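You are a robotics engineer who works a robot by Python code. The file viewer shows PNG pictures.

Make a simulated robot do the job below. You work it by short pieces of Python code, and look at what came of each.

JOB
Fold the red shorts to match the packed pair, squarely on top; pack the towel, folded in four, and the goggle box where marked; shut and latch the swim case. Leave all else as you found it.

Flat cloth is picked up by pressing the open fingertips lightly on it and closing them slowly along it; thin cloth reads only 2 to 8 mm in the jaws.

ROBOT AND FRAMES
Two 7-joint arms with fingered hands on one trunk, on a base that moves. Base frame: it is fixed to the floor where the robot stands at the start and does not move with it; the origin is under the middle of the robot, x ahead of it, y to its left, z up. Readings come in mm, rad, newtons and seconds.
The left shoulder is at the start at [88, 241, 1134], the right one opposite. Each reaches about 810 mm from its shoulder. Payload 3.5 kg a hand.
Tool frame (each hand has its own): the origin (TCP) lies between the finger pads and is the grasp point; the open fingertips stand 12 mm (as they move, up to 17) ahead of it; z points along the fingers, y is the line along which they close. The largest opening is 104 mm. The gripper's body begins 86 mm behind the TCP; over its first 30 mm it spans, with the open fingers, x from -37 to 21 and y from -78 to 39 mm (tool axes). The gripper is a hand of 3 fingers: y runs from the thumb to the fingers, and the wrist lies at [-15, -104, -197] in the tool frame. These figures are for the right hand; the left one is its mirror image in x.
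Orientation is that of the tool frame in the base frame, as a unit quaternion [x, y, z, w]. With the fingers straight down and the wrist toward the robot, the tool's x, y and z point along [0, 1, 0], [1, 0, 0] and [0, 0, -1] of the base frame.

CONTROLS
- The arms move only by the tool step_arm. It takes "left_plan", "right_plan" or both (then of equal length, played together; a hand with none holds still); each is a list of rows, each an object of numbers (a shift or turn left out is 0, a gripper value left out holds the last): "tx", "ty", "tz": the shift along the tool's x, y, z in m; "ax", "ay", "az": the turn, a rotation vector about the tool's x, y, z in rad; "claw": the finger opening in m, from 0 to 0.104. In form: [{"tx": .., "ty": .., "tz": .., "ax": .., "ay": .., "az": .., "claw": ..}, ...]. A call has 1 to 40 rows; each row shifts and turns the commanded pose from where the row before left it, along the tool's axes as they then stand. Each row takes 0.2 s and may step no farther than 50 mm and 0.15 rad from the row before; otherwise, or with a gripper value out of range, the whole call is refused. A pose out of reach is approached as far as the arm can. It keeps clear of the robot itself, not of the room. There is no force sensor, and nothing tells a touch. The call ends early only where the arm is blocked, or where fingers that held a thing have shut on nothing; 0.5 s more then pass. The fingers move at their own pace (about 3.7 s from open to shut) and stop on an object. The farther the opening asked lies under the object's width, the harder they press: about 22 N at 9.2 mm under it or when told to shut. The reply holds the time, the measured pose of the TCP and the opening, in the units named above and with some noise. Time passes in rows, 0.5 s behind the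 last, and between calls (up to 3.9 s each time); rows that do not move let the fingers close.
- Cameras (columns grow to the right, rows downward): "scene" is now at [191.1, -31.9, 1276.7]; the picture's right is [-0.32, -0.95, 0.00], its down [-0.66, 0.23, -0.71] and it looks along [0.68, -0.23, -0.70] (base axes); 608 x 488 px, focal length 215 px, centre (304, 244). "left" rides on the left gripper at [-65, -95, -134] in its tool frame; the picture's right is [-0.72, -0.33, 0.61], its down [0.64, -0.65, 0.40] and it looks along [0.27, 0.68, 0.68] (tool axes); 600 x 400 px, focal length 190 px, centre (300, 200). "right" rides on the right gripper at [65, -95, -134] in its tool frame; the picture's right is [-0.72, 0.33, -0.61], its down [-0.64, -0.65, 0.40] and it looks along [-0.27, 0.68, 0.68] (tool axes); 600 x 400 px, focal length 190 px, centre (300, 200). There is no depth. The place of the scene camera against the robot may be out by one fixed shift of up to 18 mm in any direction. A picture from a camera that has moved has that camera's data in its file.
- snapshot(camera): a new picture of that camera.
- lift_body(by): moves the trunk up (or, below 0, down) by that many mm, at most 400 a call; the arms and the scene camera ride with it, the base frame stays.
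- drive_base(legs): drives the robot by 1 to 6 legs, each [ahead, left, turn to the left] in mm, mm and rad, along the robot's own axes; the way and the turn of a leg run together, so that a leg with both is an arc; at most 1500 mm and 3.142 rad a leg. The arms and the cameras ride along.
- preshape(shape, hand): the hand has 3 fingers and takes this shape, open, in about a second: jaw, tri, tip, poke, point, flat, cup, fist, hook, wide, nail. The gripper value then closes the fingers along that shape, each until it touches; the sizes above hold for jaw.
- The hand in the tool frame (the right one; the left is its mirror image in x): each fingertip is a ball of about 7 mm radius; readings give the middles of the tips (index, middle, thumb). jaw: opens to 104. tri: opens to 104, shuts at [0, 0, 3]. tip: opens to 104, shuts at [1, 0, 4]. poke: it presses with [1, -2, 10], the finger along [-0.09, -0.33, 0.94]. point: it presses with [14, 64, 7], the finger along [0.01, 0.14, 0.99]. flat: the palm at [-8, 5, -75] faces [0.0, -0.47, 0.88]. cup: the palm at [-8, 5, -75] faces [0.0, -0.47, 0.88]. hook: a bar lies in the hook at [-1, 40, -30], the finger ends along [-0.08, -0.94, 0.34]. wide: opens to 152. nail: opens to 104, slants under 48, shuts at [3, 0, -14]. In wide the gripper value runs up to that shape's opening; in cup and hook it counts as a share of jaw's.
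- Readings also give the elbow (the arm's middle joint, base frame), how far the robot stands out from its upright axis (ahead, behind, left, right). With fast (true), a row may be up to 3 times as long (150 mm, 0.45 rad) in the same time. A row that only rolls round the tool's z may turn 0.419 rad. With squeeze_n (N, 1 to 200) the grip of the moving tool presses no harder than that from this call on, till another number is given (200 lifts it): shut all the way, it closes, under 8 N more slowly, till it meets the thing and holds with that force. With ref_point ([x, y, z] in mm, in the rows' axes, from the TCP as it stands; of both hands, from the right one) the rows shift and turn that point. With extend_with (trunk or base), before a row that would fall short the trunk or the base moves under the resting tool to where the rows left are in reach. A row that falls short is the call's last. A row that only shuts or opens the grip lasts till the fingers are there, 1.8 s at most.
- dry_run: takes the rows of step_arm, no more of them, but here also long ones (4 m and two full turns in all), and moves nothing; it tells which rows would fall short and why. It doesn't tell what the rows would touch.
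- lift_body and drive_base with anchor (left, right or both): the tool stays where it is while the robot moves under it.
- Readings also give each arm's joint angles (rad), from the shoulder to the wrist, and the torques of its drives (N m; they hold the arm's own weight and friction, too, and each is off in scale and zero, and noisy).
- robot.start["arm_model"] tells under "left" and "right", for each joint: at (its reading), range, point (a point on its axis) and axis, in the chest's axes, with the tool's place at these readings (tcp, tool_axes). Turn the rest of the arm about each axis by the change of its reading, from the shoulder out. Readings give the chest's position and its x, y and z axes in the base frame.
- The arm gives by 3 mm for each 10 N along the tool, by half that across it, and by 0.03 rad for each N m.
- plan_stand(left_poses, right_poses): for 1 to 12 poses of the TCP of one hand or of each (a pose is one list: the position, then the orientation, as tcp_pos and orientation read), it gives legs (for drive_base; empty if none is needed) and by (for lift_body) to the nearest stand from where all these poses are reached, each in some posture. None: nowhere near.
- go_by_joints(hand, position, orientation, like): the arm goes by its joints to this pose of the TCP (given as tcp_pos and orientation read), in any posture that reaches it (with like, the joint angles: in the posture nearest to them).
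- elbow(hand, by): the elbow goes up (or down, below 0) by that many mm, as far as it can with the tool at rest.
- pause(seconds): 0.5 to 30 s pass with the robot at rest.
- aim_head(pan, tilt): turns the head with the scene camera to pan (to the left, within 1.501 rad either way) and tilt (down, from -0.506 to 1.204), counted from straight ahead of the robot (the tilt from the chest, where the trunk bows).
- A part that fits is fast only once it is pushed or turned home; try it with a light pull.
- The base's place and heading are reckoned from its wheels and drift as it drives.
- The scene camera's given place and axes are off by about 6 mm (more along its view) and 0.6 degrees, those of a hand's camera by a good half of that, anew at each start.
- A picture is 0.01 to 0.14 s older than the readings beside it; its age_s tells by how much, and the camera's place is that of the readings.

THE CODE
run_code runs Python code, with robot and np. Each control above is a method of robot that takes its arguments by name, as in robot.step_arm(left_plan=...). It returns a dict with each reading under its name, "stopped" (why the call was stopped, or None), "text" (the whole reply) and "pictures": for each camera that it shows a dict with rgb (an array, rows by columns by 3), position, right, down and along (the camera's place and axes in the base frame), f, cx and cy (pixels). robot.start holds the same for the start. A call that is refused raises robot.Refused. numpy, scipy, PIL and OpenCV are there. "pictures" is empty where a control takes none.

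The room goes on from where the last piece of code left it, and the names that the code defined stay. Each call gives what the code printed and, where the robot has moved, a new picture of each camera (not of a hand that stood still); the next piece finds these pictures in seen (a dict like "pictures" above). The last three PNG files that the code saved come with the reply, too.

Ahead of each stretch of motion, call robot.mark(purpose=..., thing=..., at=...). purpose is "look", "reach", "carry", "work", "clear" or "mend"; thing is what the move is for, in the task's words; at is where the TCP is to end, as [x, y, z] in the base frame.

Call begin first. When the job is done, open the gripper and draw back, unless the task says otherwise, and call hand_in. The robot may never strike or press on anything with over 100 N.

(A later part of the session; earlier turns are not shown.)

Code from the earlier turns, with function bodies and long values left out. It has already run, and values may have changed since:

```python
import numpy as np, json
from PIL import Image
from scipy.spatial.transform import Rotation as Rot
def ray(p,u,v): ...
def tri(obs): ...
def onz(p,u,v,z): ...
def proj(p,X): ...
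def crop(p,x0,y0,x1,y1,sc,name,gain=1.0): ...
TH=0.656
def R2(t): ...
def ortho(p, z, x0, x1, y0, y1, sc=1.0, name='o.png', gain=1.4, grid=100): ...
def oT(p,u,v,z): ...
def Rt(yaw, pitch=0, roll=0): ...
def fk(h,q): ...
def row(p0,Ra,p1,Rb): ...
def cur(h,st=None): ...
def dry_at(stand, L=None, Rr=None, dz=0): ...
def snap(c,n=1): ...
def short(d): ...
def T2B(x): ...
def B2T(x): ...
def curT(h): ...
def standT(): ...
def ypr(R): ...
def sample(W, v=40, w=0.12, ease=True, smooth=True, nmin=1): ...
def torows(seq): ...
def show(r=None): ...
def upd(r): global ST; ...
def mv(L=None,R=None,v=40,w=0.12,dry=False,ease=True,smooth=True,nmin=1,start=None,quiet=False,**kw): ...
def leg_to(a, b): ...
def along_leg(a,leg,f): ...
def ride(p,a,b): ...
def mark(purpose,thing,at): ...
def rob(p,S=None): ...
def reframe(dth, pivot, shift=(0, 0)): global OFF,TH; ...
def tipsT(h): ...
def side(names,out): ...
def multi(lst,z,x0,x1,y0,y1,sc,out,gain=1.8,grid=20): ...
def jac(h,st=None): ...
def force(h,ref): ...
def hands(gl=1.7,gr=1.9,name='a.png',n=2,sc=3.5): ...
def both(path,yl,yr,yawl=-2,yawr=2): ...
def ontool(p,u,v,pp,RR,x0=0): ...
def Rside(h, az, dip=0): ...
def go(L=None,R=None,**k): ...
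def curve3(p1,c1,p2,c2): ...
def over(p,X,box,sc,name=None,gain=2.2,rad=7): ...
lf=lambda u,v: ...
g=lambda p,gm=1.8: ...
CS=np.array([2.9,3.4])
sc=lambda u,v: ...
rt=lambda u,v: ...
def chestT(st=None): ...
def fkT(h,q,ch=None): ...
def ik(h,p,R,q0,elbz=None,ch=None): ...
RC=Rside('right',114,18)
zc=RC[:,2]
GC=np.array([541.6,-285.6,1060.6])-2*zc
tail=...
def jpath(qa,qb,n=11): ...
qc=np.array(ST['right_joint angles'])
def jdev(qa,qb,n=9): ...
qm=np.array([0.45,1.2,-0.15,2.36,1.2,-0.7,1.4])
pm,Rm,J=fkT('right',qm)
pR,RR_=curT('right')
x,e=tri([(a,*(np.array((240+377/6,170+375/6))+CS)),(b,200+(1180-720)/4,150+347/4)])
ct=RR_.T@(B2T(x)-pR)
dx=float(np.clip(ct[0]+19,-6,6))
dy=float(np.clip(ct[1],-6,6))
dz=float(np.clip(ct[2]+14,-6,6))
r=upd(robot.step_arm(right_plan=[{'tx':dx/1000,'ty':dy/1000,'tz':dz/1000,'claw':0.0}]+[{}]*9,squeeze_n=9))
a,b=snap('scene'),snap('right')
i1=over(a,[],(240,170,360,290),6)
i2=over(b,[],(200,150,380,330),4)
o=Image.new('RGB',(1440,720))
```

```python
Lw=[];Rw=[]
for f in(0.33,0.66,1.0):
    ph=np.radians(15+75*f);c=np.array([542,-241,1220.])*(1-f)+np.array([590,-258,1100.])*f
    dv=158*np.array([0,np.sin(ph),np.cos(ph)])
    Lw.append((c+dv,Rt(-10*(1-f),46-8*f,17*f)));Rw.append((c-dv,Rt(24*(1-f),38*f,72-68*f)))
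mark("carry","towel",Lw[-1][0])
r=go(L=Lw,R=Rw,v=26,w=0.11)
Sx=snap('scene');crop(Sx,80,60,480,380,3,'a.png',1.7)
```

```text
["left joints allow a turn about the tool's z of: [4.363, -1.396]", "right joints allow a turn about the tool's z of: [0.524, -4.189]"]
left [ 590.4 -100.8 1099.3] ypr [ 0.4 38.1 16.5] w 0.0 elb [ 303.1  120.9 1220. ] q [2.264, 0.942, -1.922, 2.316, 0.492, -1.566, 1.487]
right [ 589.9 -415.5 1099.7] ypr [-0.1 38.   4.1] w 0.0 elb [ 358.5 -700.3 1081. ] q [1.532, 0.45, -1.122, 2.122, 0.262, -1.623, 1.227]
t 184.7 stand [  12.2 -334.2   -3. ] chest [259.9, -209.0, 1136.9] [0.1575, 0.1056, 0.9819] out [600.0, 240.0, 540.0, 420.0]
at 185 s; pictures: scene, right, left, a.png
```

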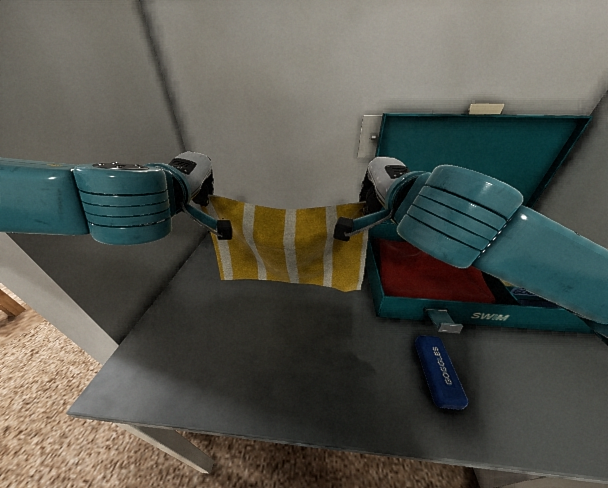

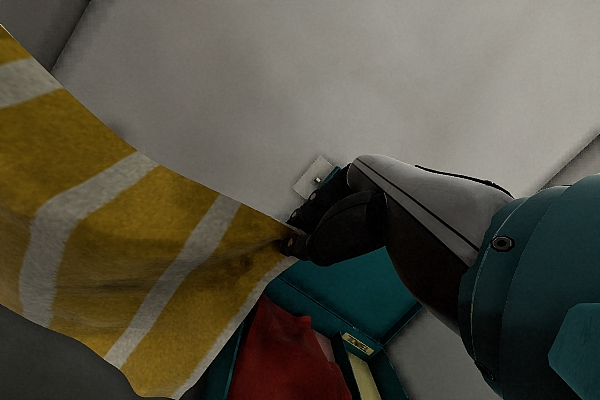

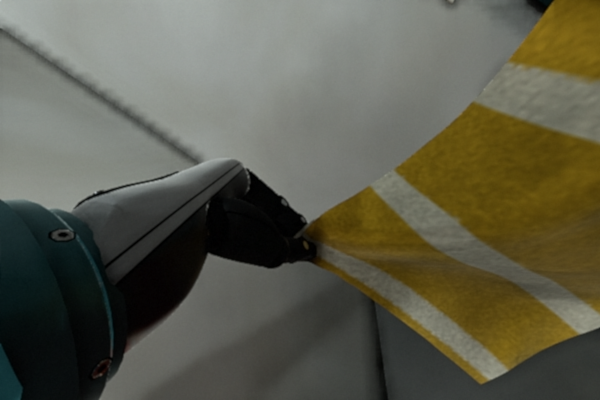

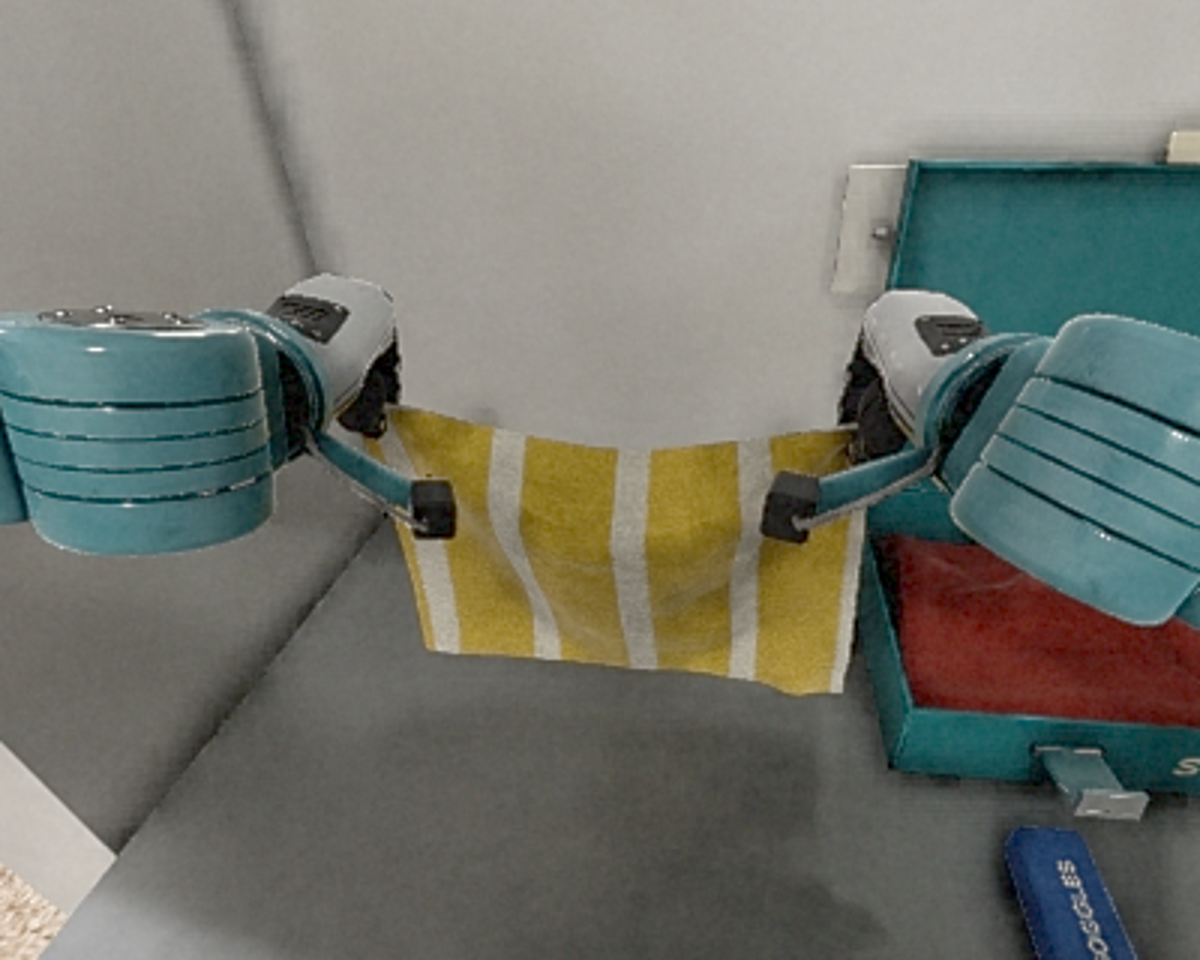

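```python
Lx,Rx=snap('left'),snap('right');Sx=snap('scene')
x,e=tri([(Sx,*(np.array((222.7,277))+CS)),(Lx,482+3,384-2)]);print(B2T(x),e)
x,e=tri([(Sx,*(np.array((360.3,290.7))+CS)),(Rx,178,400)]);print(B2T(x),e)
x,e=tri([(Sx,*(np.array((294,282.7))+CS)),(Rx,37,322)]);print(B2T(x),e)
x,e=tri([(Sx,*(np.array((291,210))+CS)),(Rx,148,158),(Lx,493+3,83-2)]);print('top mid',B2T(x),e)
```

```text
[586.7 -83.  870.7] [2.1 2.1]
[ 624.4 -455.3  812.8] [0.4 0.4]
[ 633.  -265.4  819.8] [3.3 3.3]
top mid [ 619.7 -267.9 1063.9] [1.7 4.5 2.8]
at 188 s; pictures: none, as the robot has not moved
```

```python
def tw(path,yl=-92,yr=-412):
    return [((x,yl,z),Rt(0,p,17)) for x,z,p in path],[((x,yr,z),Rt(0,p,4)) for x,z,p in path]
Lw,Rw=tw([(582,1050,32),(606,1018,26),(655,975,22),(700,930,20)])
mark("work","towel",Lw[-1][0])
r=go(L=Lw,R=Rw,v=20)
Sx=snap('scene',2);Lx,Rx=snap('left'),snap('right');crop(Sx,140,140,420,380,4,'a.png',1.7)
multi([Sx,Lx,Rx],802,520,800,-480,-30,1.1,'b.png',1.8,50)
```

```text
["left joints allow a turn about the tool's z of: [0.698, -1.92]", "right joints allow a turn about the tool's z of: [1.396, -1.745]"]
left [698.7 -91.2 929.8] ypr [ 0.  19.9 17.1] w 0.0 elb [ 364.    68.9 1162. ] q [1.929, 0.721, -1.995, 1.689, 0.552, -1.143, 1.377]
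right [ 700.1 -412.8  930.1] ypr [-0.3 19.9  4. ] w 0.0 elb [ 362.3 -656.9 1036. ] q [1.393, 0.305, -1.208, 1.454, 0.365, -1.171, 1.107]
t 190.8 stand [  12.2 -334.2   -3. ] chest [259.6, -208.9, 1137.0] [0.1572, 0.1057, 0.9819] out [720.0, 240.0, 500.0, 380.0]
at 191 s; pictures: scene, right, left, a.png, b.png
```

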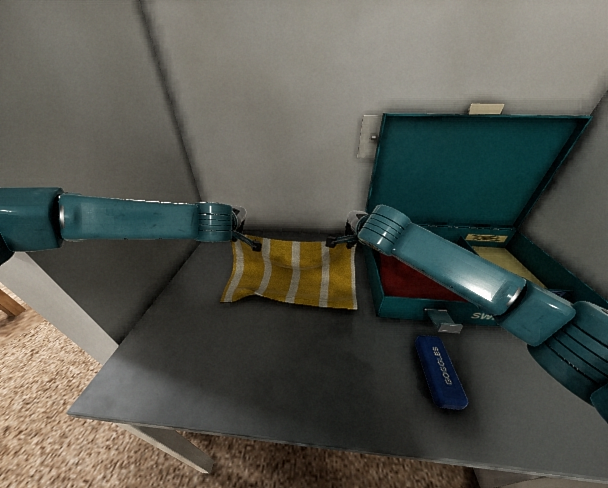

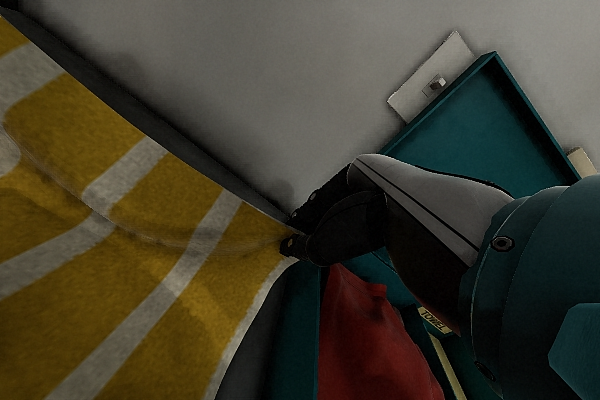

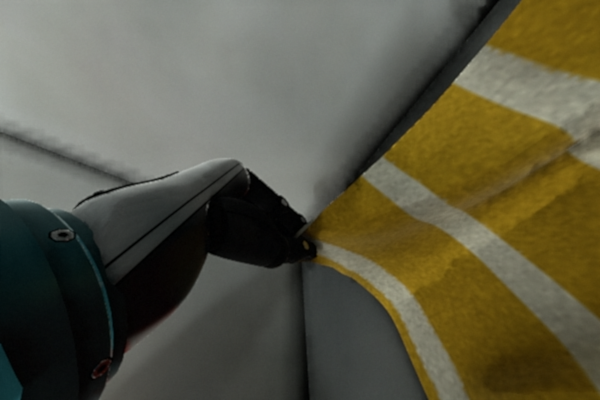

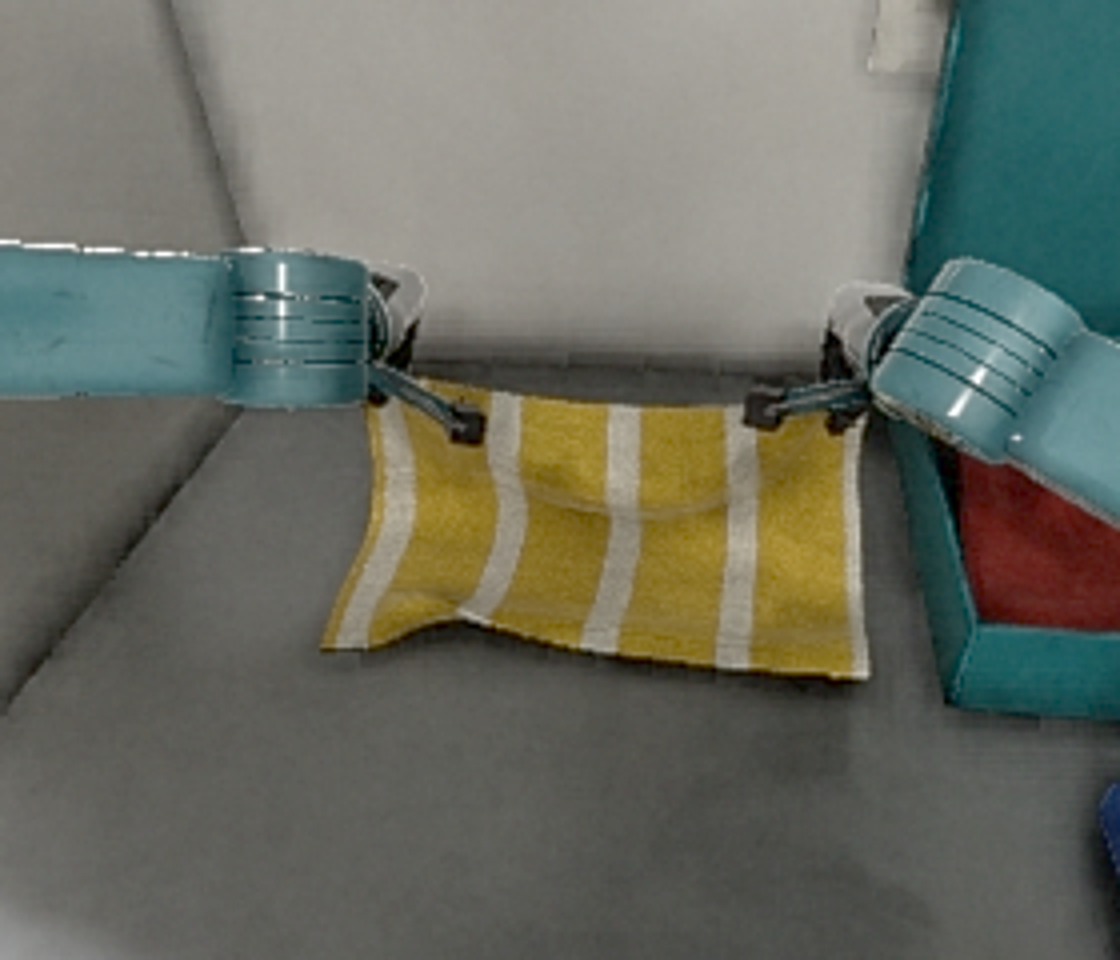

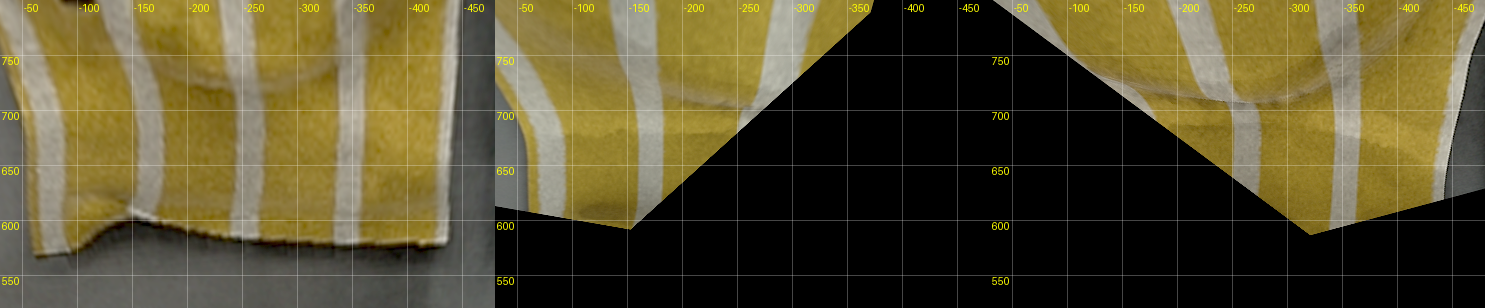

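```python
Sx=snap('scene',6);crop(Sx,210,270,370,325,9,'a.png',2.0)
crop(snap('right',3),0,150,320,400,4,'b.png',2.0);crop(snap('left',3),290,150,600,400,4,'c.png',2.0)
```

```text
at 191 s; pictures: a.png, b.png, c.png
```

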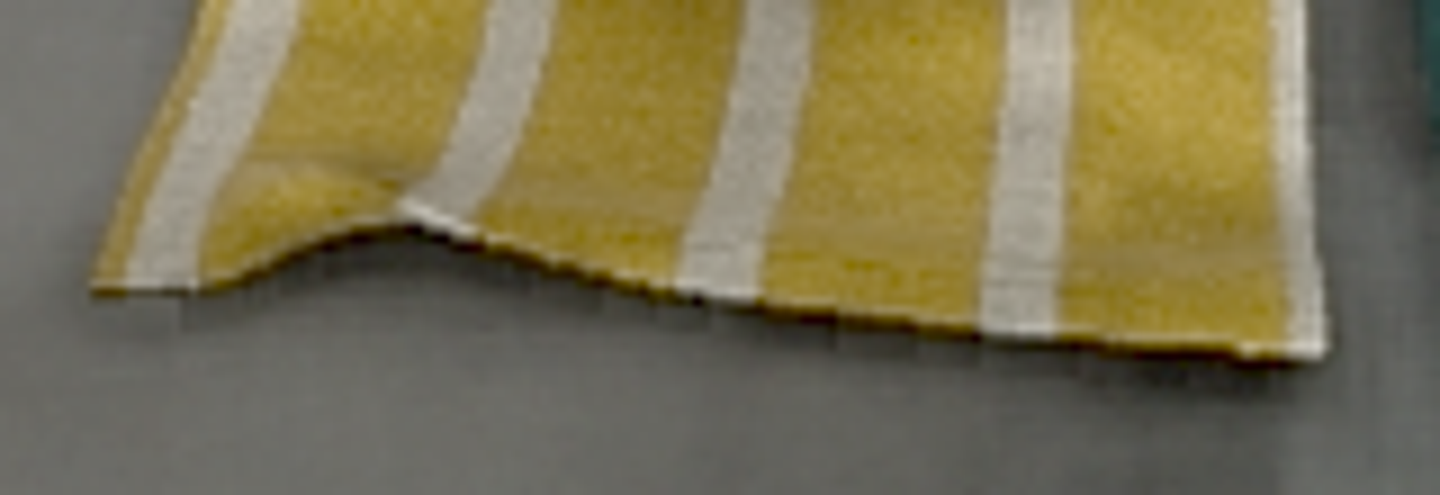

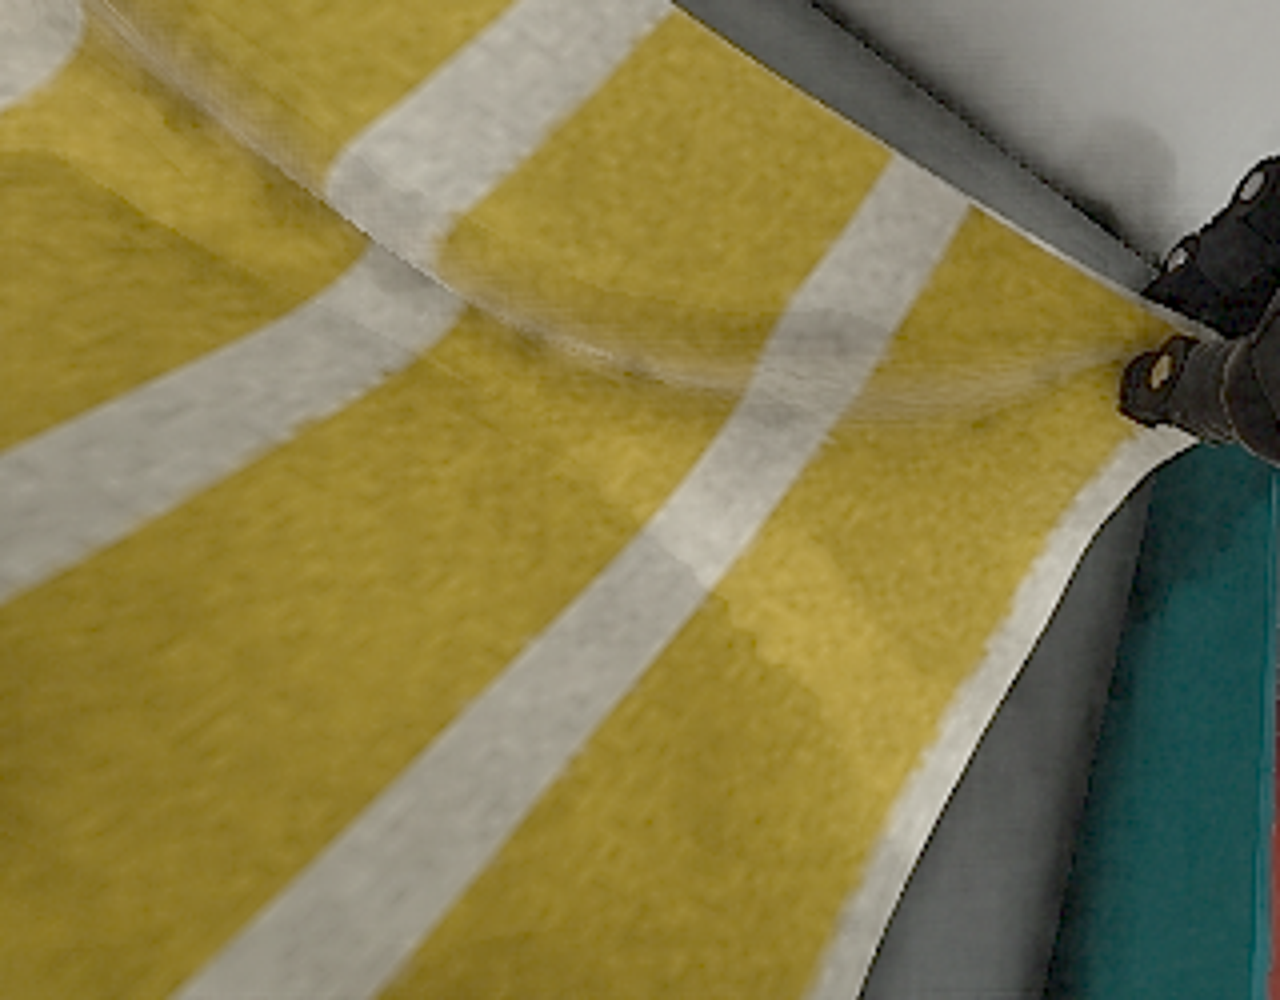

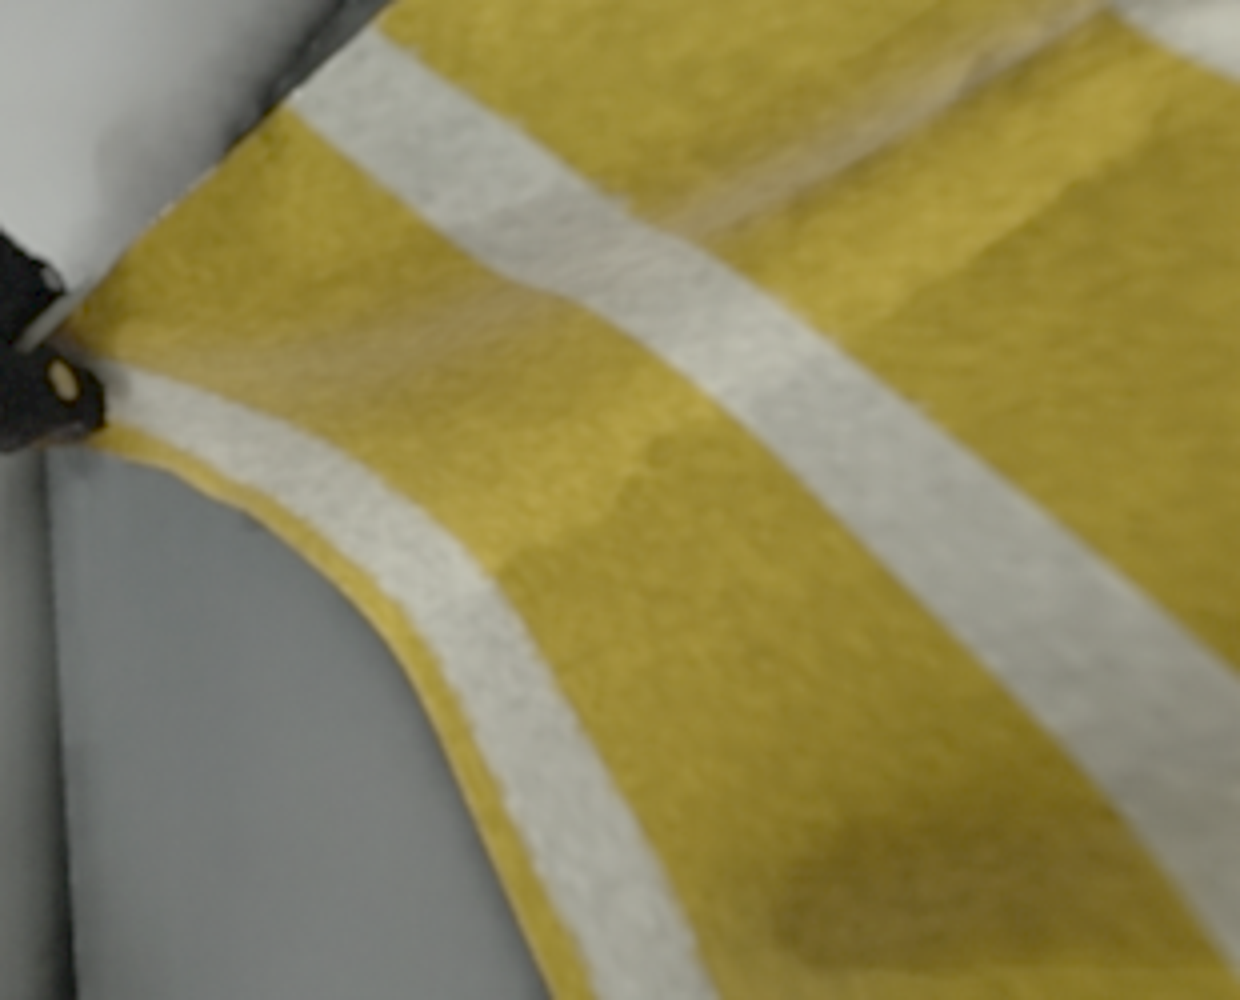

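```python
Lx,Rx=snap('left',2),snap('right',2)
def curve3p(p1,c1,p2,c2):
    c2=np.array(c2,float);t=np.linspace(0,len(c2)-1,200);dense=np.stack([np.interp(t,np.arange(len(c2)),c2[:,i]) for i in(0,1)],1)
    return np.array([B2T(min((tri([(p1,u,v),(p2,a,b)]) for a,b in dense),key=lambda z:z[1].sum())[0]) for u,v in c1])
le=[(290+u/4+3,150+v/4-2) for u,v in[(105,450),(200,490),(290,545),(370,620),(430,720),(490,850),(550,995)]]
se=[tuple(np.array((140+u/4,140+v/4))+CS) for u,v in[(368,405),(372,440),(372,490),(365,535),(350,570),(335,610),(320,649)]]
cl=curve3p(Lx,le,Sx,se);print(cl)
for Y in(-66,-72,-78):
    q=[]
    for u,v in le:
        o,d=ray(Lx,u,v);o=B2T(o);d=d@R2(TH);q.append(o+d*(Y-o[1])/d[1])
    print(Y,np.array(q)[:,[0,2]].round().tolist())
re=[(u/4,150+v/4) for u,v in[(1195,447),(1150,478),(1085,550),(1030,650),(960,780),(905,890),(862,998)]]
for Y in(-428,-434,-440):
    q=[]
    for u,v in re:
        o,d=ray(Rx,u,v);o=B2T(o);d=d@R2(TH);q.append(o+d*(Y-o[1])/d[1])
    print(Y,np.array(q)[:,[0,2]].round().tolist())
for n,(u,v) in dict(FL=(210+92/9,270+290/9),FR=(210+1326/9,270+353/9)).items(): print(n,oT(Sx,u+CS[0],v+CS[1],801),oT(Sx,u,v,801))
print('case FL bottom',oT(Sx,140+950/4+CS[0],140+706/4+CS[1],798),oT(Sx,140+950/4,140+706/4,798))
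```

```text
[[685.9 -82.9 909.1]
 [690.3 -77.2 876. ]
 [689.8 -70.4 840.7]
 [677.1 -67.8 816.1]
 [649.  -76.3 821.5]
 [623.5 -81.2 827.9]
 [602.3 -86.2 836.2]]
-66 [[703.0, 895.0], [702.0, 864.0], [694.0, 835.0], [679.0, 813.0], [656.0, 806.0], [630.0, 805.0], [608.0, 805.0]]
-72 [[697.0, 900.0], [696.0, 871.0], [688.0, 843.0], [674.0, 822.0], [652.0, 815.0], [628.0, 814.0], [606.0, 815.0]]
-78 [[691.0, 905.0], [690.0, 877.0], [683.0, 851.0], [669.0, 831.0], [648.0, 824.0], [625.0, 823.0], [605.0, 824.0]]
-428 [[686.0, 922.0], [688.0, 905.0], [680.0, 881.0], [662.0, 868.0], [640.0, 853.0], [624.0, 845.0], [609.0, 843.0]]
-434 [[696.0, 912.0], [698.0, 894.0], [690.0, 869.0], [670.0, 854.0], [647.0, 839.0], [629.0, 829.0], [613.0, 827.0]]
-440 [[707.0, 903.0], [709.0, 884.0], [701.0, 856.0], [678.0, 840.0], [653.0, 824.0], [634.0, 814.0], [617.0, 811.0]]
FL [558.  -73.8 801. ] [568.2 -61.4 801. ]
FR [ 571.  -443.5  801. ] [ 581.1 -436.9  801. ]
case FL bottom [ 555.9 -493.5  798. ] [ 565.5 -487.8  798. ]
at 191 s; pictures: none, as the robot has not moved
```

```python
path=[(688,904,25),(650,873,33),(617,850,39),(596,836,42)]
Lw=[((x-5*i/3,-85,z),Rt(0,p,17-2*i)) for i,(x,z,p) in enumerate(path)];Rw=[((x+6*i/3,-415,z),Rt(0,p,4)) for i,(x,z,p) in enumerate(path)]
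mark("work","towel",Lw[-1][0])
r=go(L=Lw,R=Rw,v=18)
Sx=snap('scene',3);Lx,Rx=snap('left',2),snap('right',2);crop(Sx,170,220,410,360,5.5,'a.png',1.8)
multi([Sx,Lx,Rx],806,520,760,-480,-30,1.15,'b.png',1.8,50)
```

```text
["left joints allow a turn about the tool's z of: [1.396, -1.047]", "right joints allow a turn about the tool's z of: [2.269, -5.934]"]
left [591.1 -84.7 836.4] ypr [-0.2 42.  11. ] w 0.0 elb [ 322.9  112.3 1077. ] q [1.566, 0.895, -2.176, 2.059, -0.384, -1.471, 1.995]
right [ 601.7 -414.5  836. ] ypr [ 0.1 41.8  3.9] w 0.0 elb [ 282.7 -699.6  937. ] q [0.97, 0.468, -1.382, 1.824, -0.518, -1.185, 1.564]
t 193.3 stand [  12.2 -334.2   -3. ] chest [259.7, -208.9, 1136.8] [0.1573, 0.1058, 0.9819] out [610.0, 240.0, 540.0, 410.0]
at 193 s; pictures: scene, right, left, a.png, b.png
```

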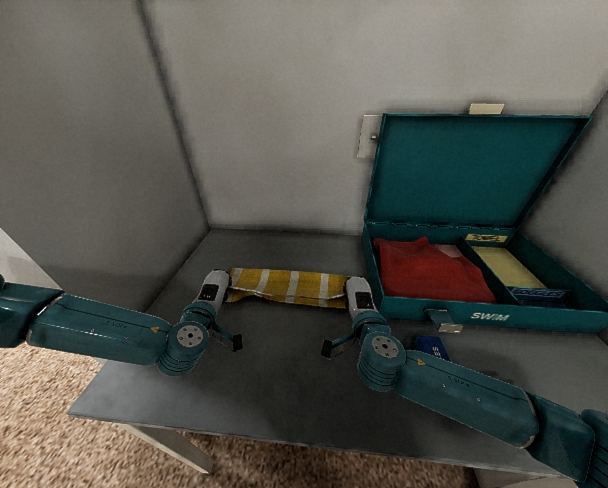

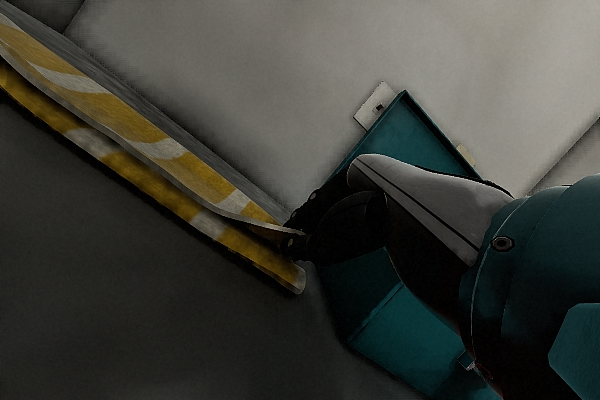

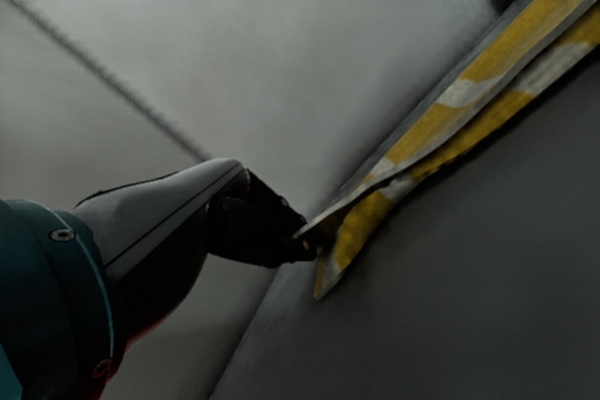

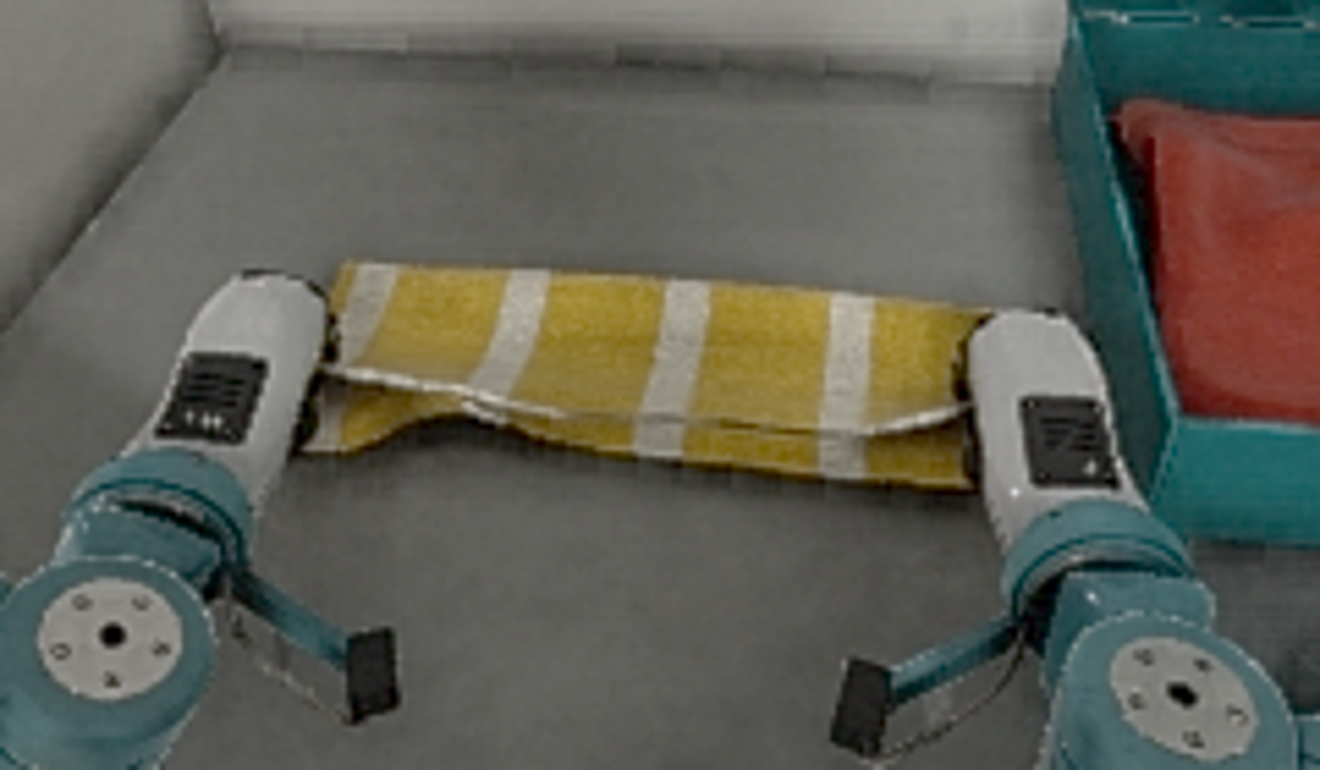

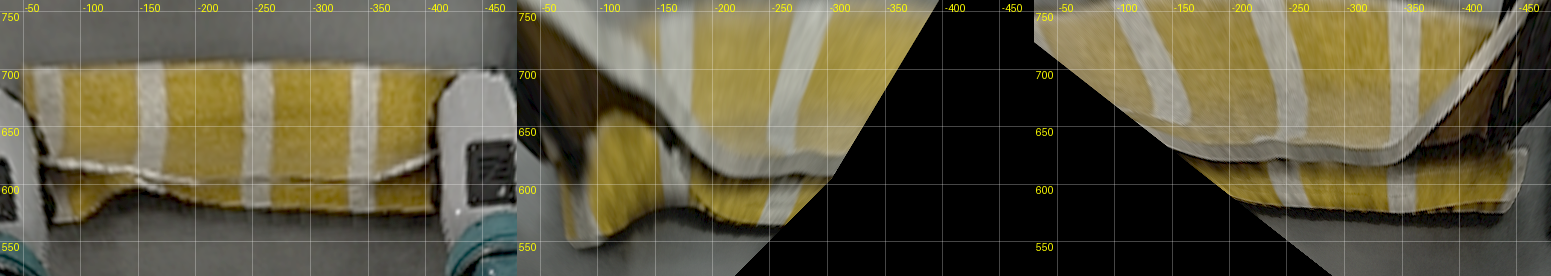

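```python
crop(snap('right',4),100,100,340,320,5.5,'a.png',2.4);crop(snap('left',4),280,80,540,320,5,'b.png',2.4)
for n,(a_,b_,c_) in dict(topMid=((170+668/5.5,220+418/5.5),(58,102),(512,72)),botMid=((170+658/5.5,220+457/5.5),(87,148),(545,82))).items():
    x,e=tri([(Sx,a_[0]+1.5,a_[1]+1.7),(Rx,*b_)]);print(n,B2T(x),e)
```

```text
topMid [ 566.9 -259.5  833.8] [9.4 9.4]
botMid [ 576.7 -261.   807.3] [3.4 3.4]
at 193 s; pictures: a.png, b.png
```

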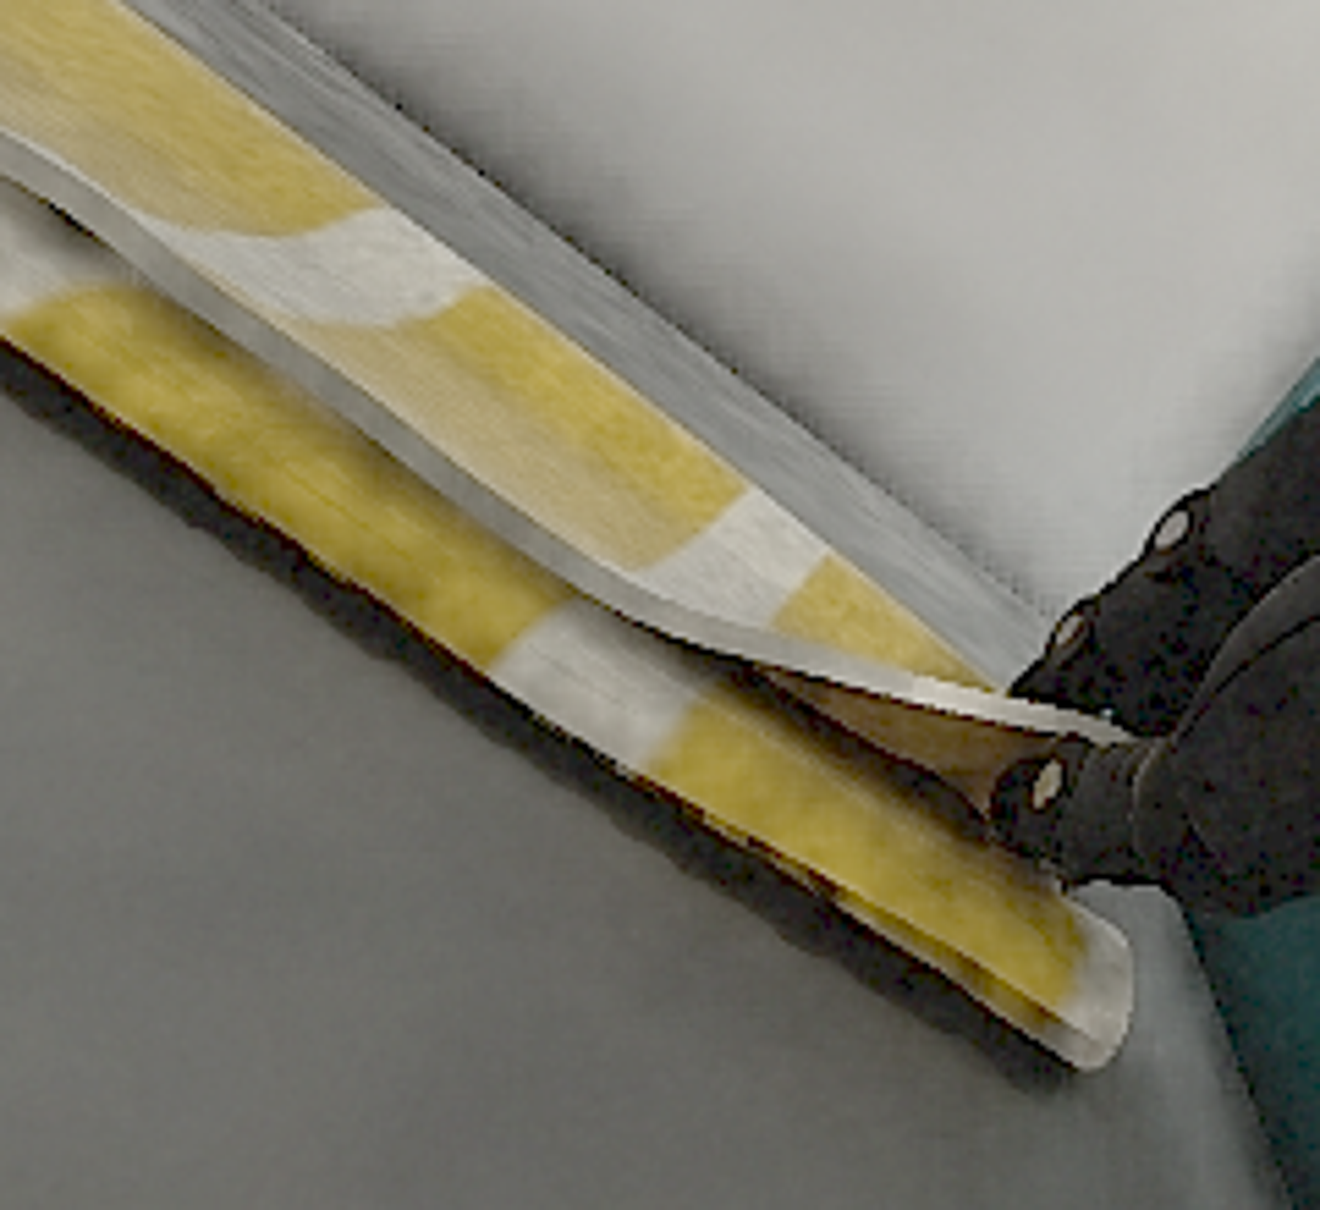

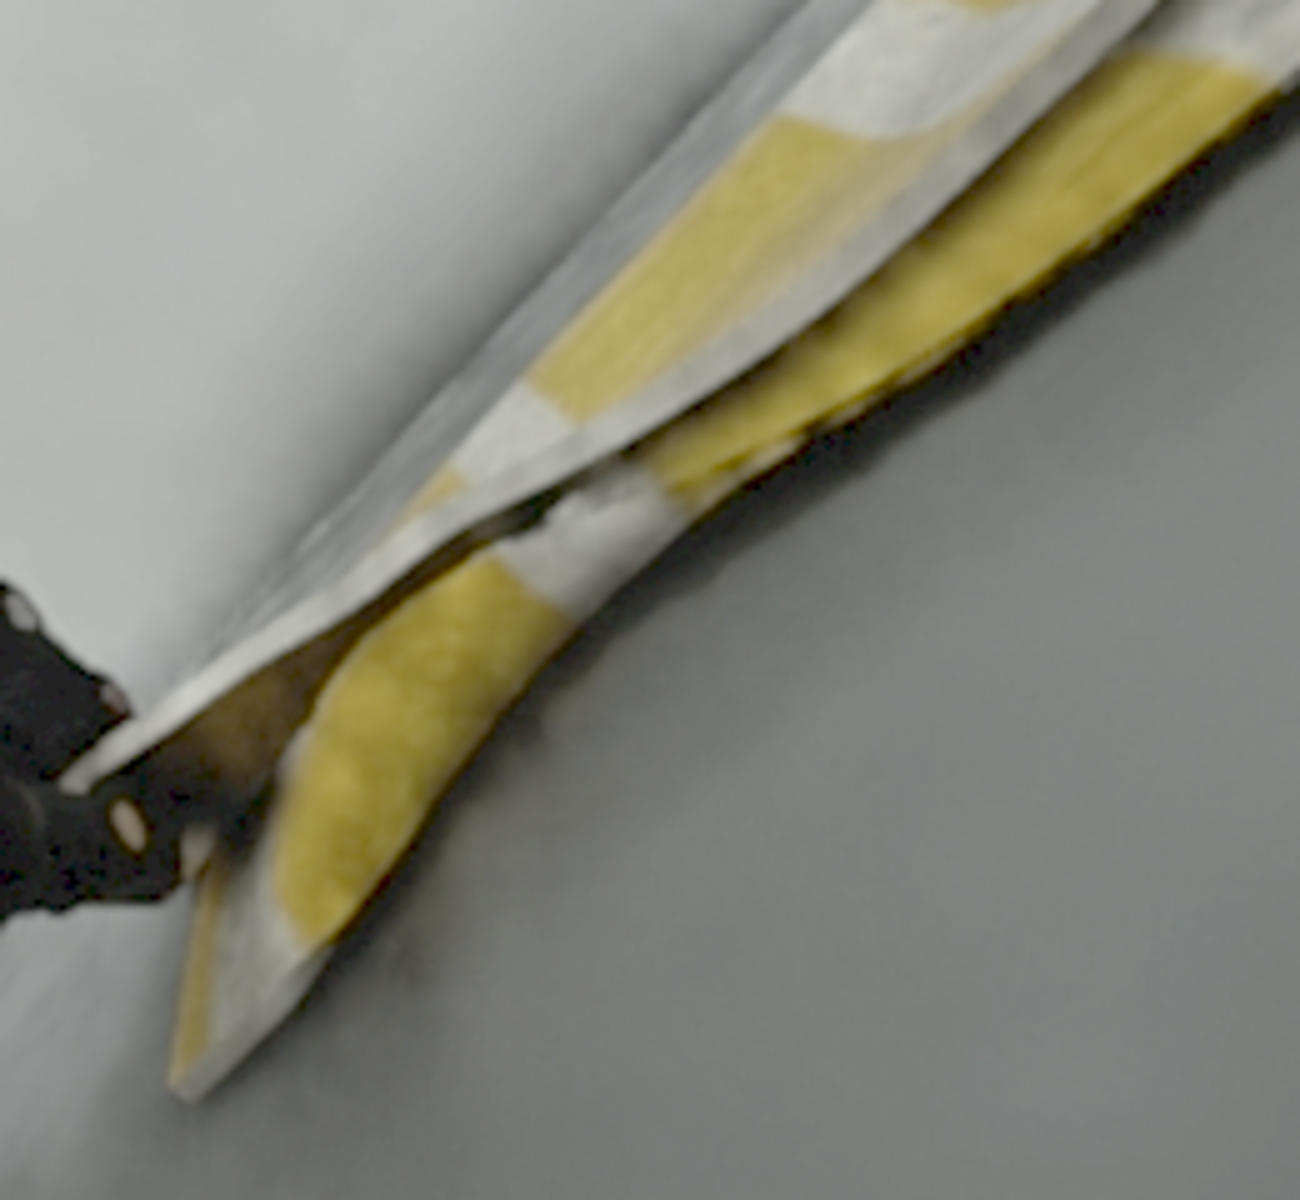

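```python
import inspect
show()
```

```text
["left joints allow a turn about the tool's z of: [1.396, -1.047]", "right joints allow a turn about the tool's z of: [2.269, -5.934]"]
left [591.1 -84.7 836.4] ypr [-0.2 42.  11. ] w 0.0 elb [ 322.9  112.3 1077. ] q [1.566, 0.895, -2.176, 2.059, -0.384, -1.471, 1.995]
right [ 601.7 -414.5  836. ] ypr [ 0.1 41.8  3.9] w 0.0 elb [ 282.7 -699.6  937. ] q [0.97, 0.468, -1.382, 1.824, -0.518, -1.185, 1.564]
t 193.3 stand [  12.2 -334.2   -3. ] chest [259.7, -208.9, 1136.8] [0.1573, 0.1058, 0.9819] out [610.0, 240.0, 540.0, 410.0]
at 193 s; pictures: none, as the robot has not moved
```

```python
s=snap('scene',4);l=snap('left',3);r_=snap('right',3)
crop(s,60,120,400,400,3.5,'a.png',1.3)
crop(l,100,60,600,400,2.6,'b.png',1.7)
crop(r_,0,60,500,400,2.6,'c.png',1.8)
```

```text
at 193 s; pictures: a.png, b.png, c.png
```

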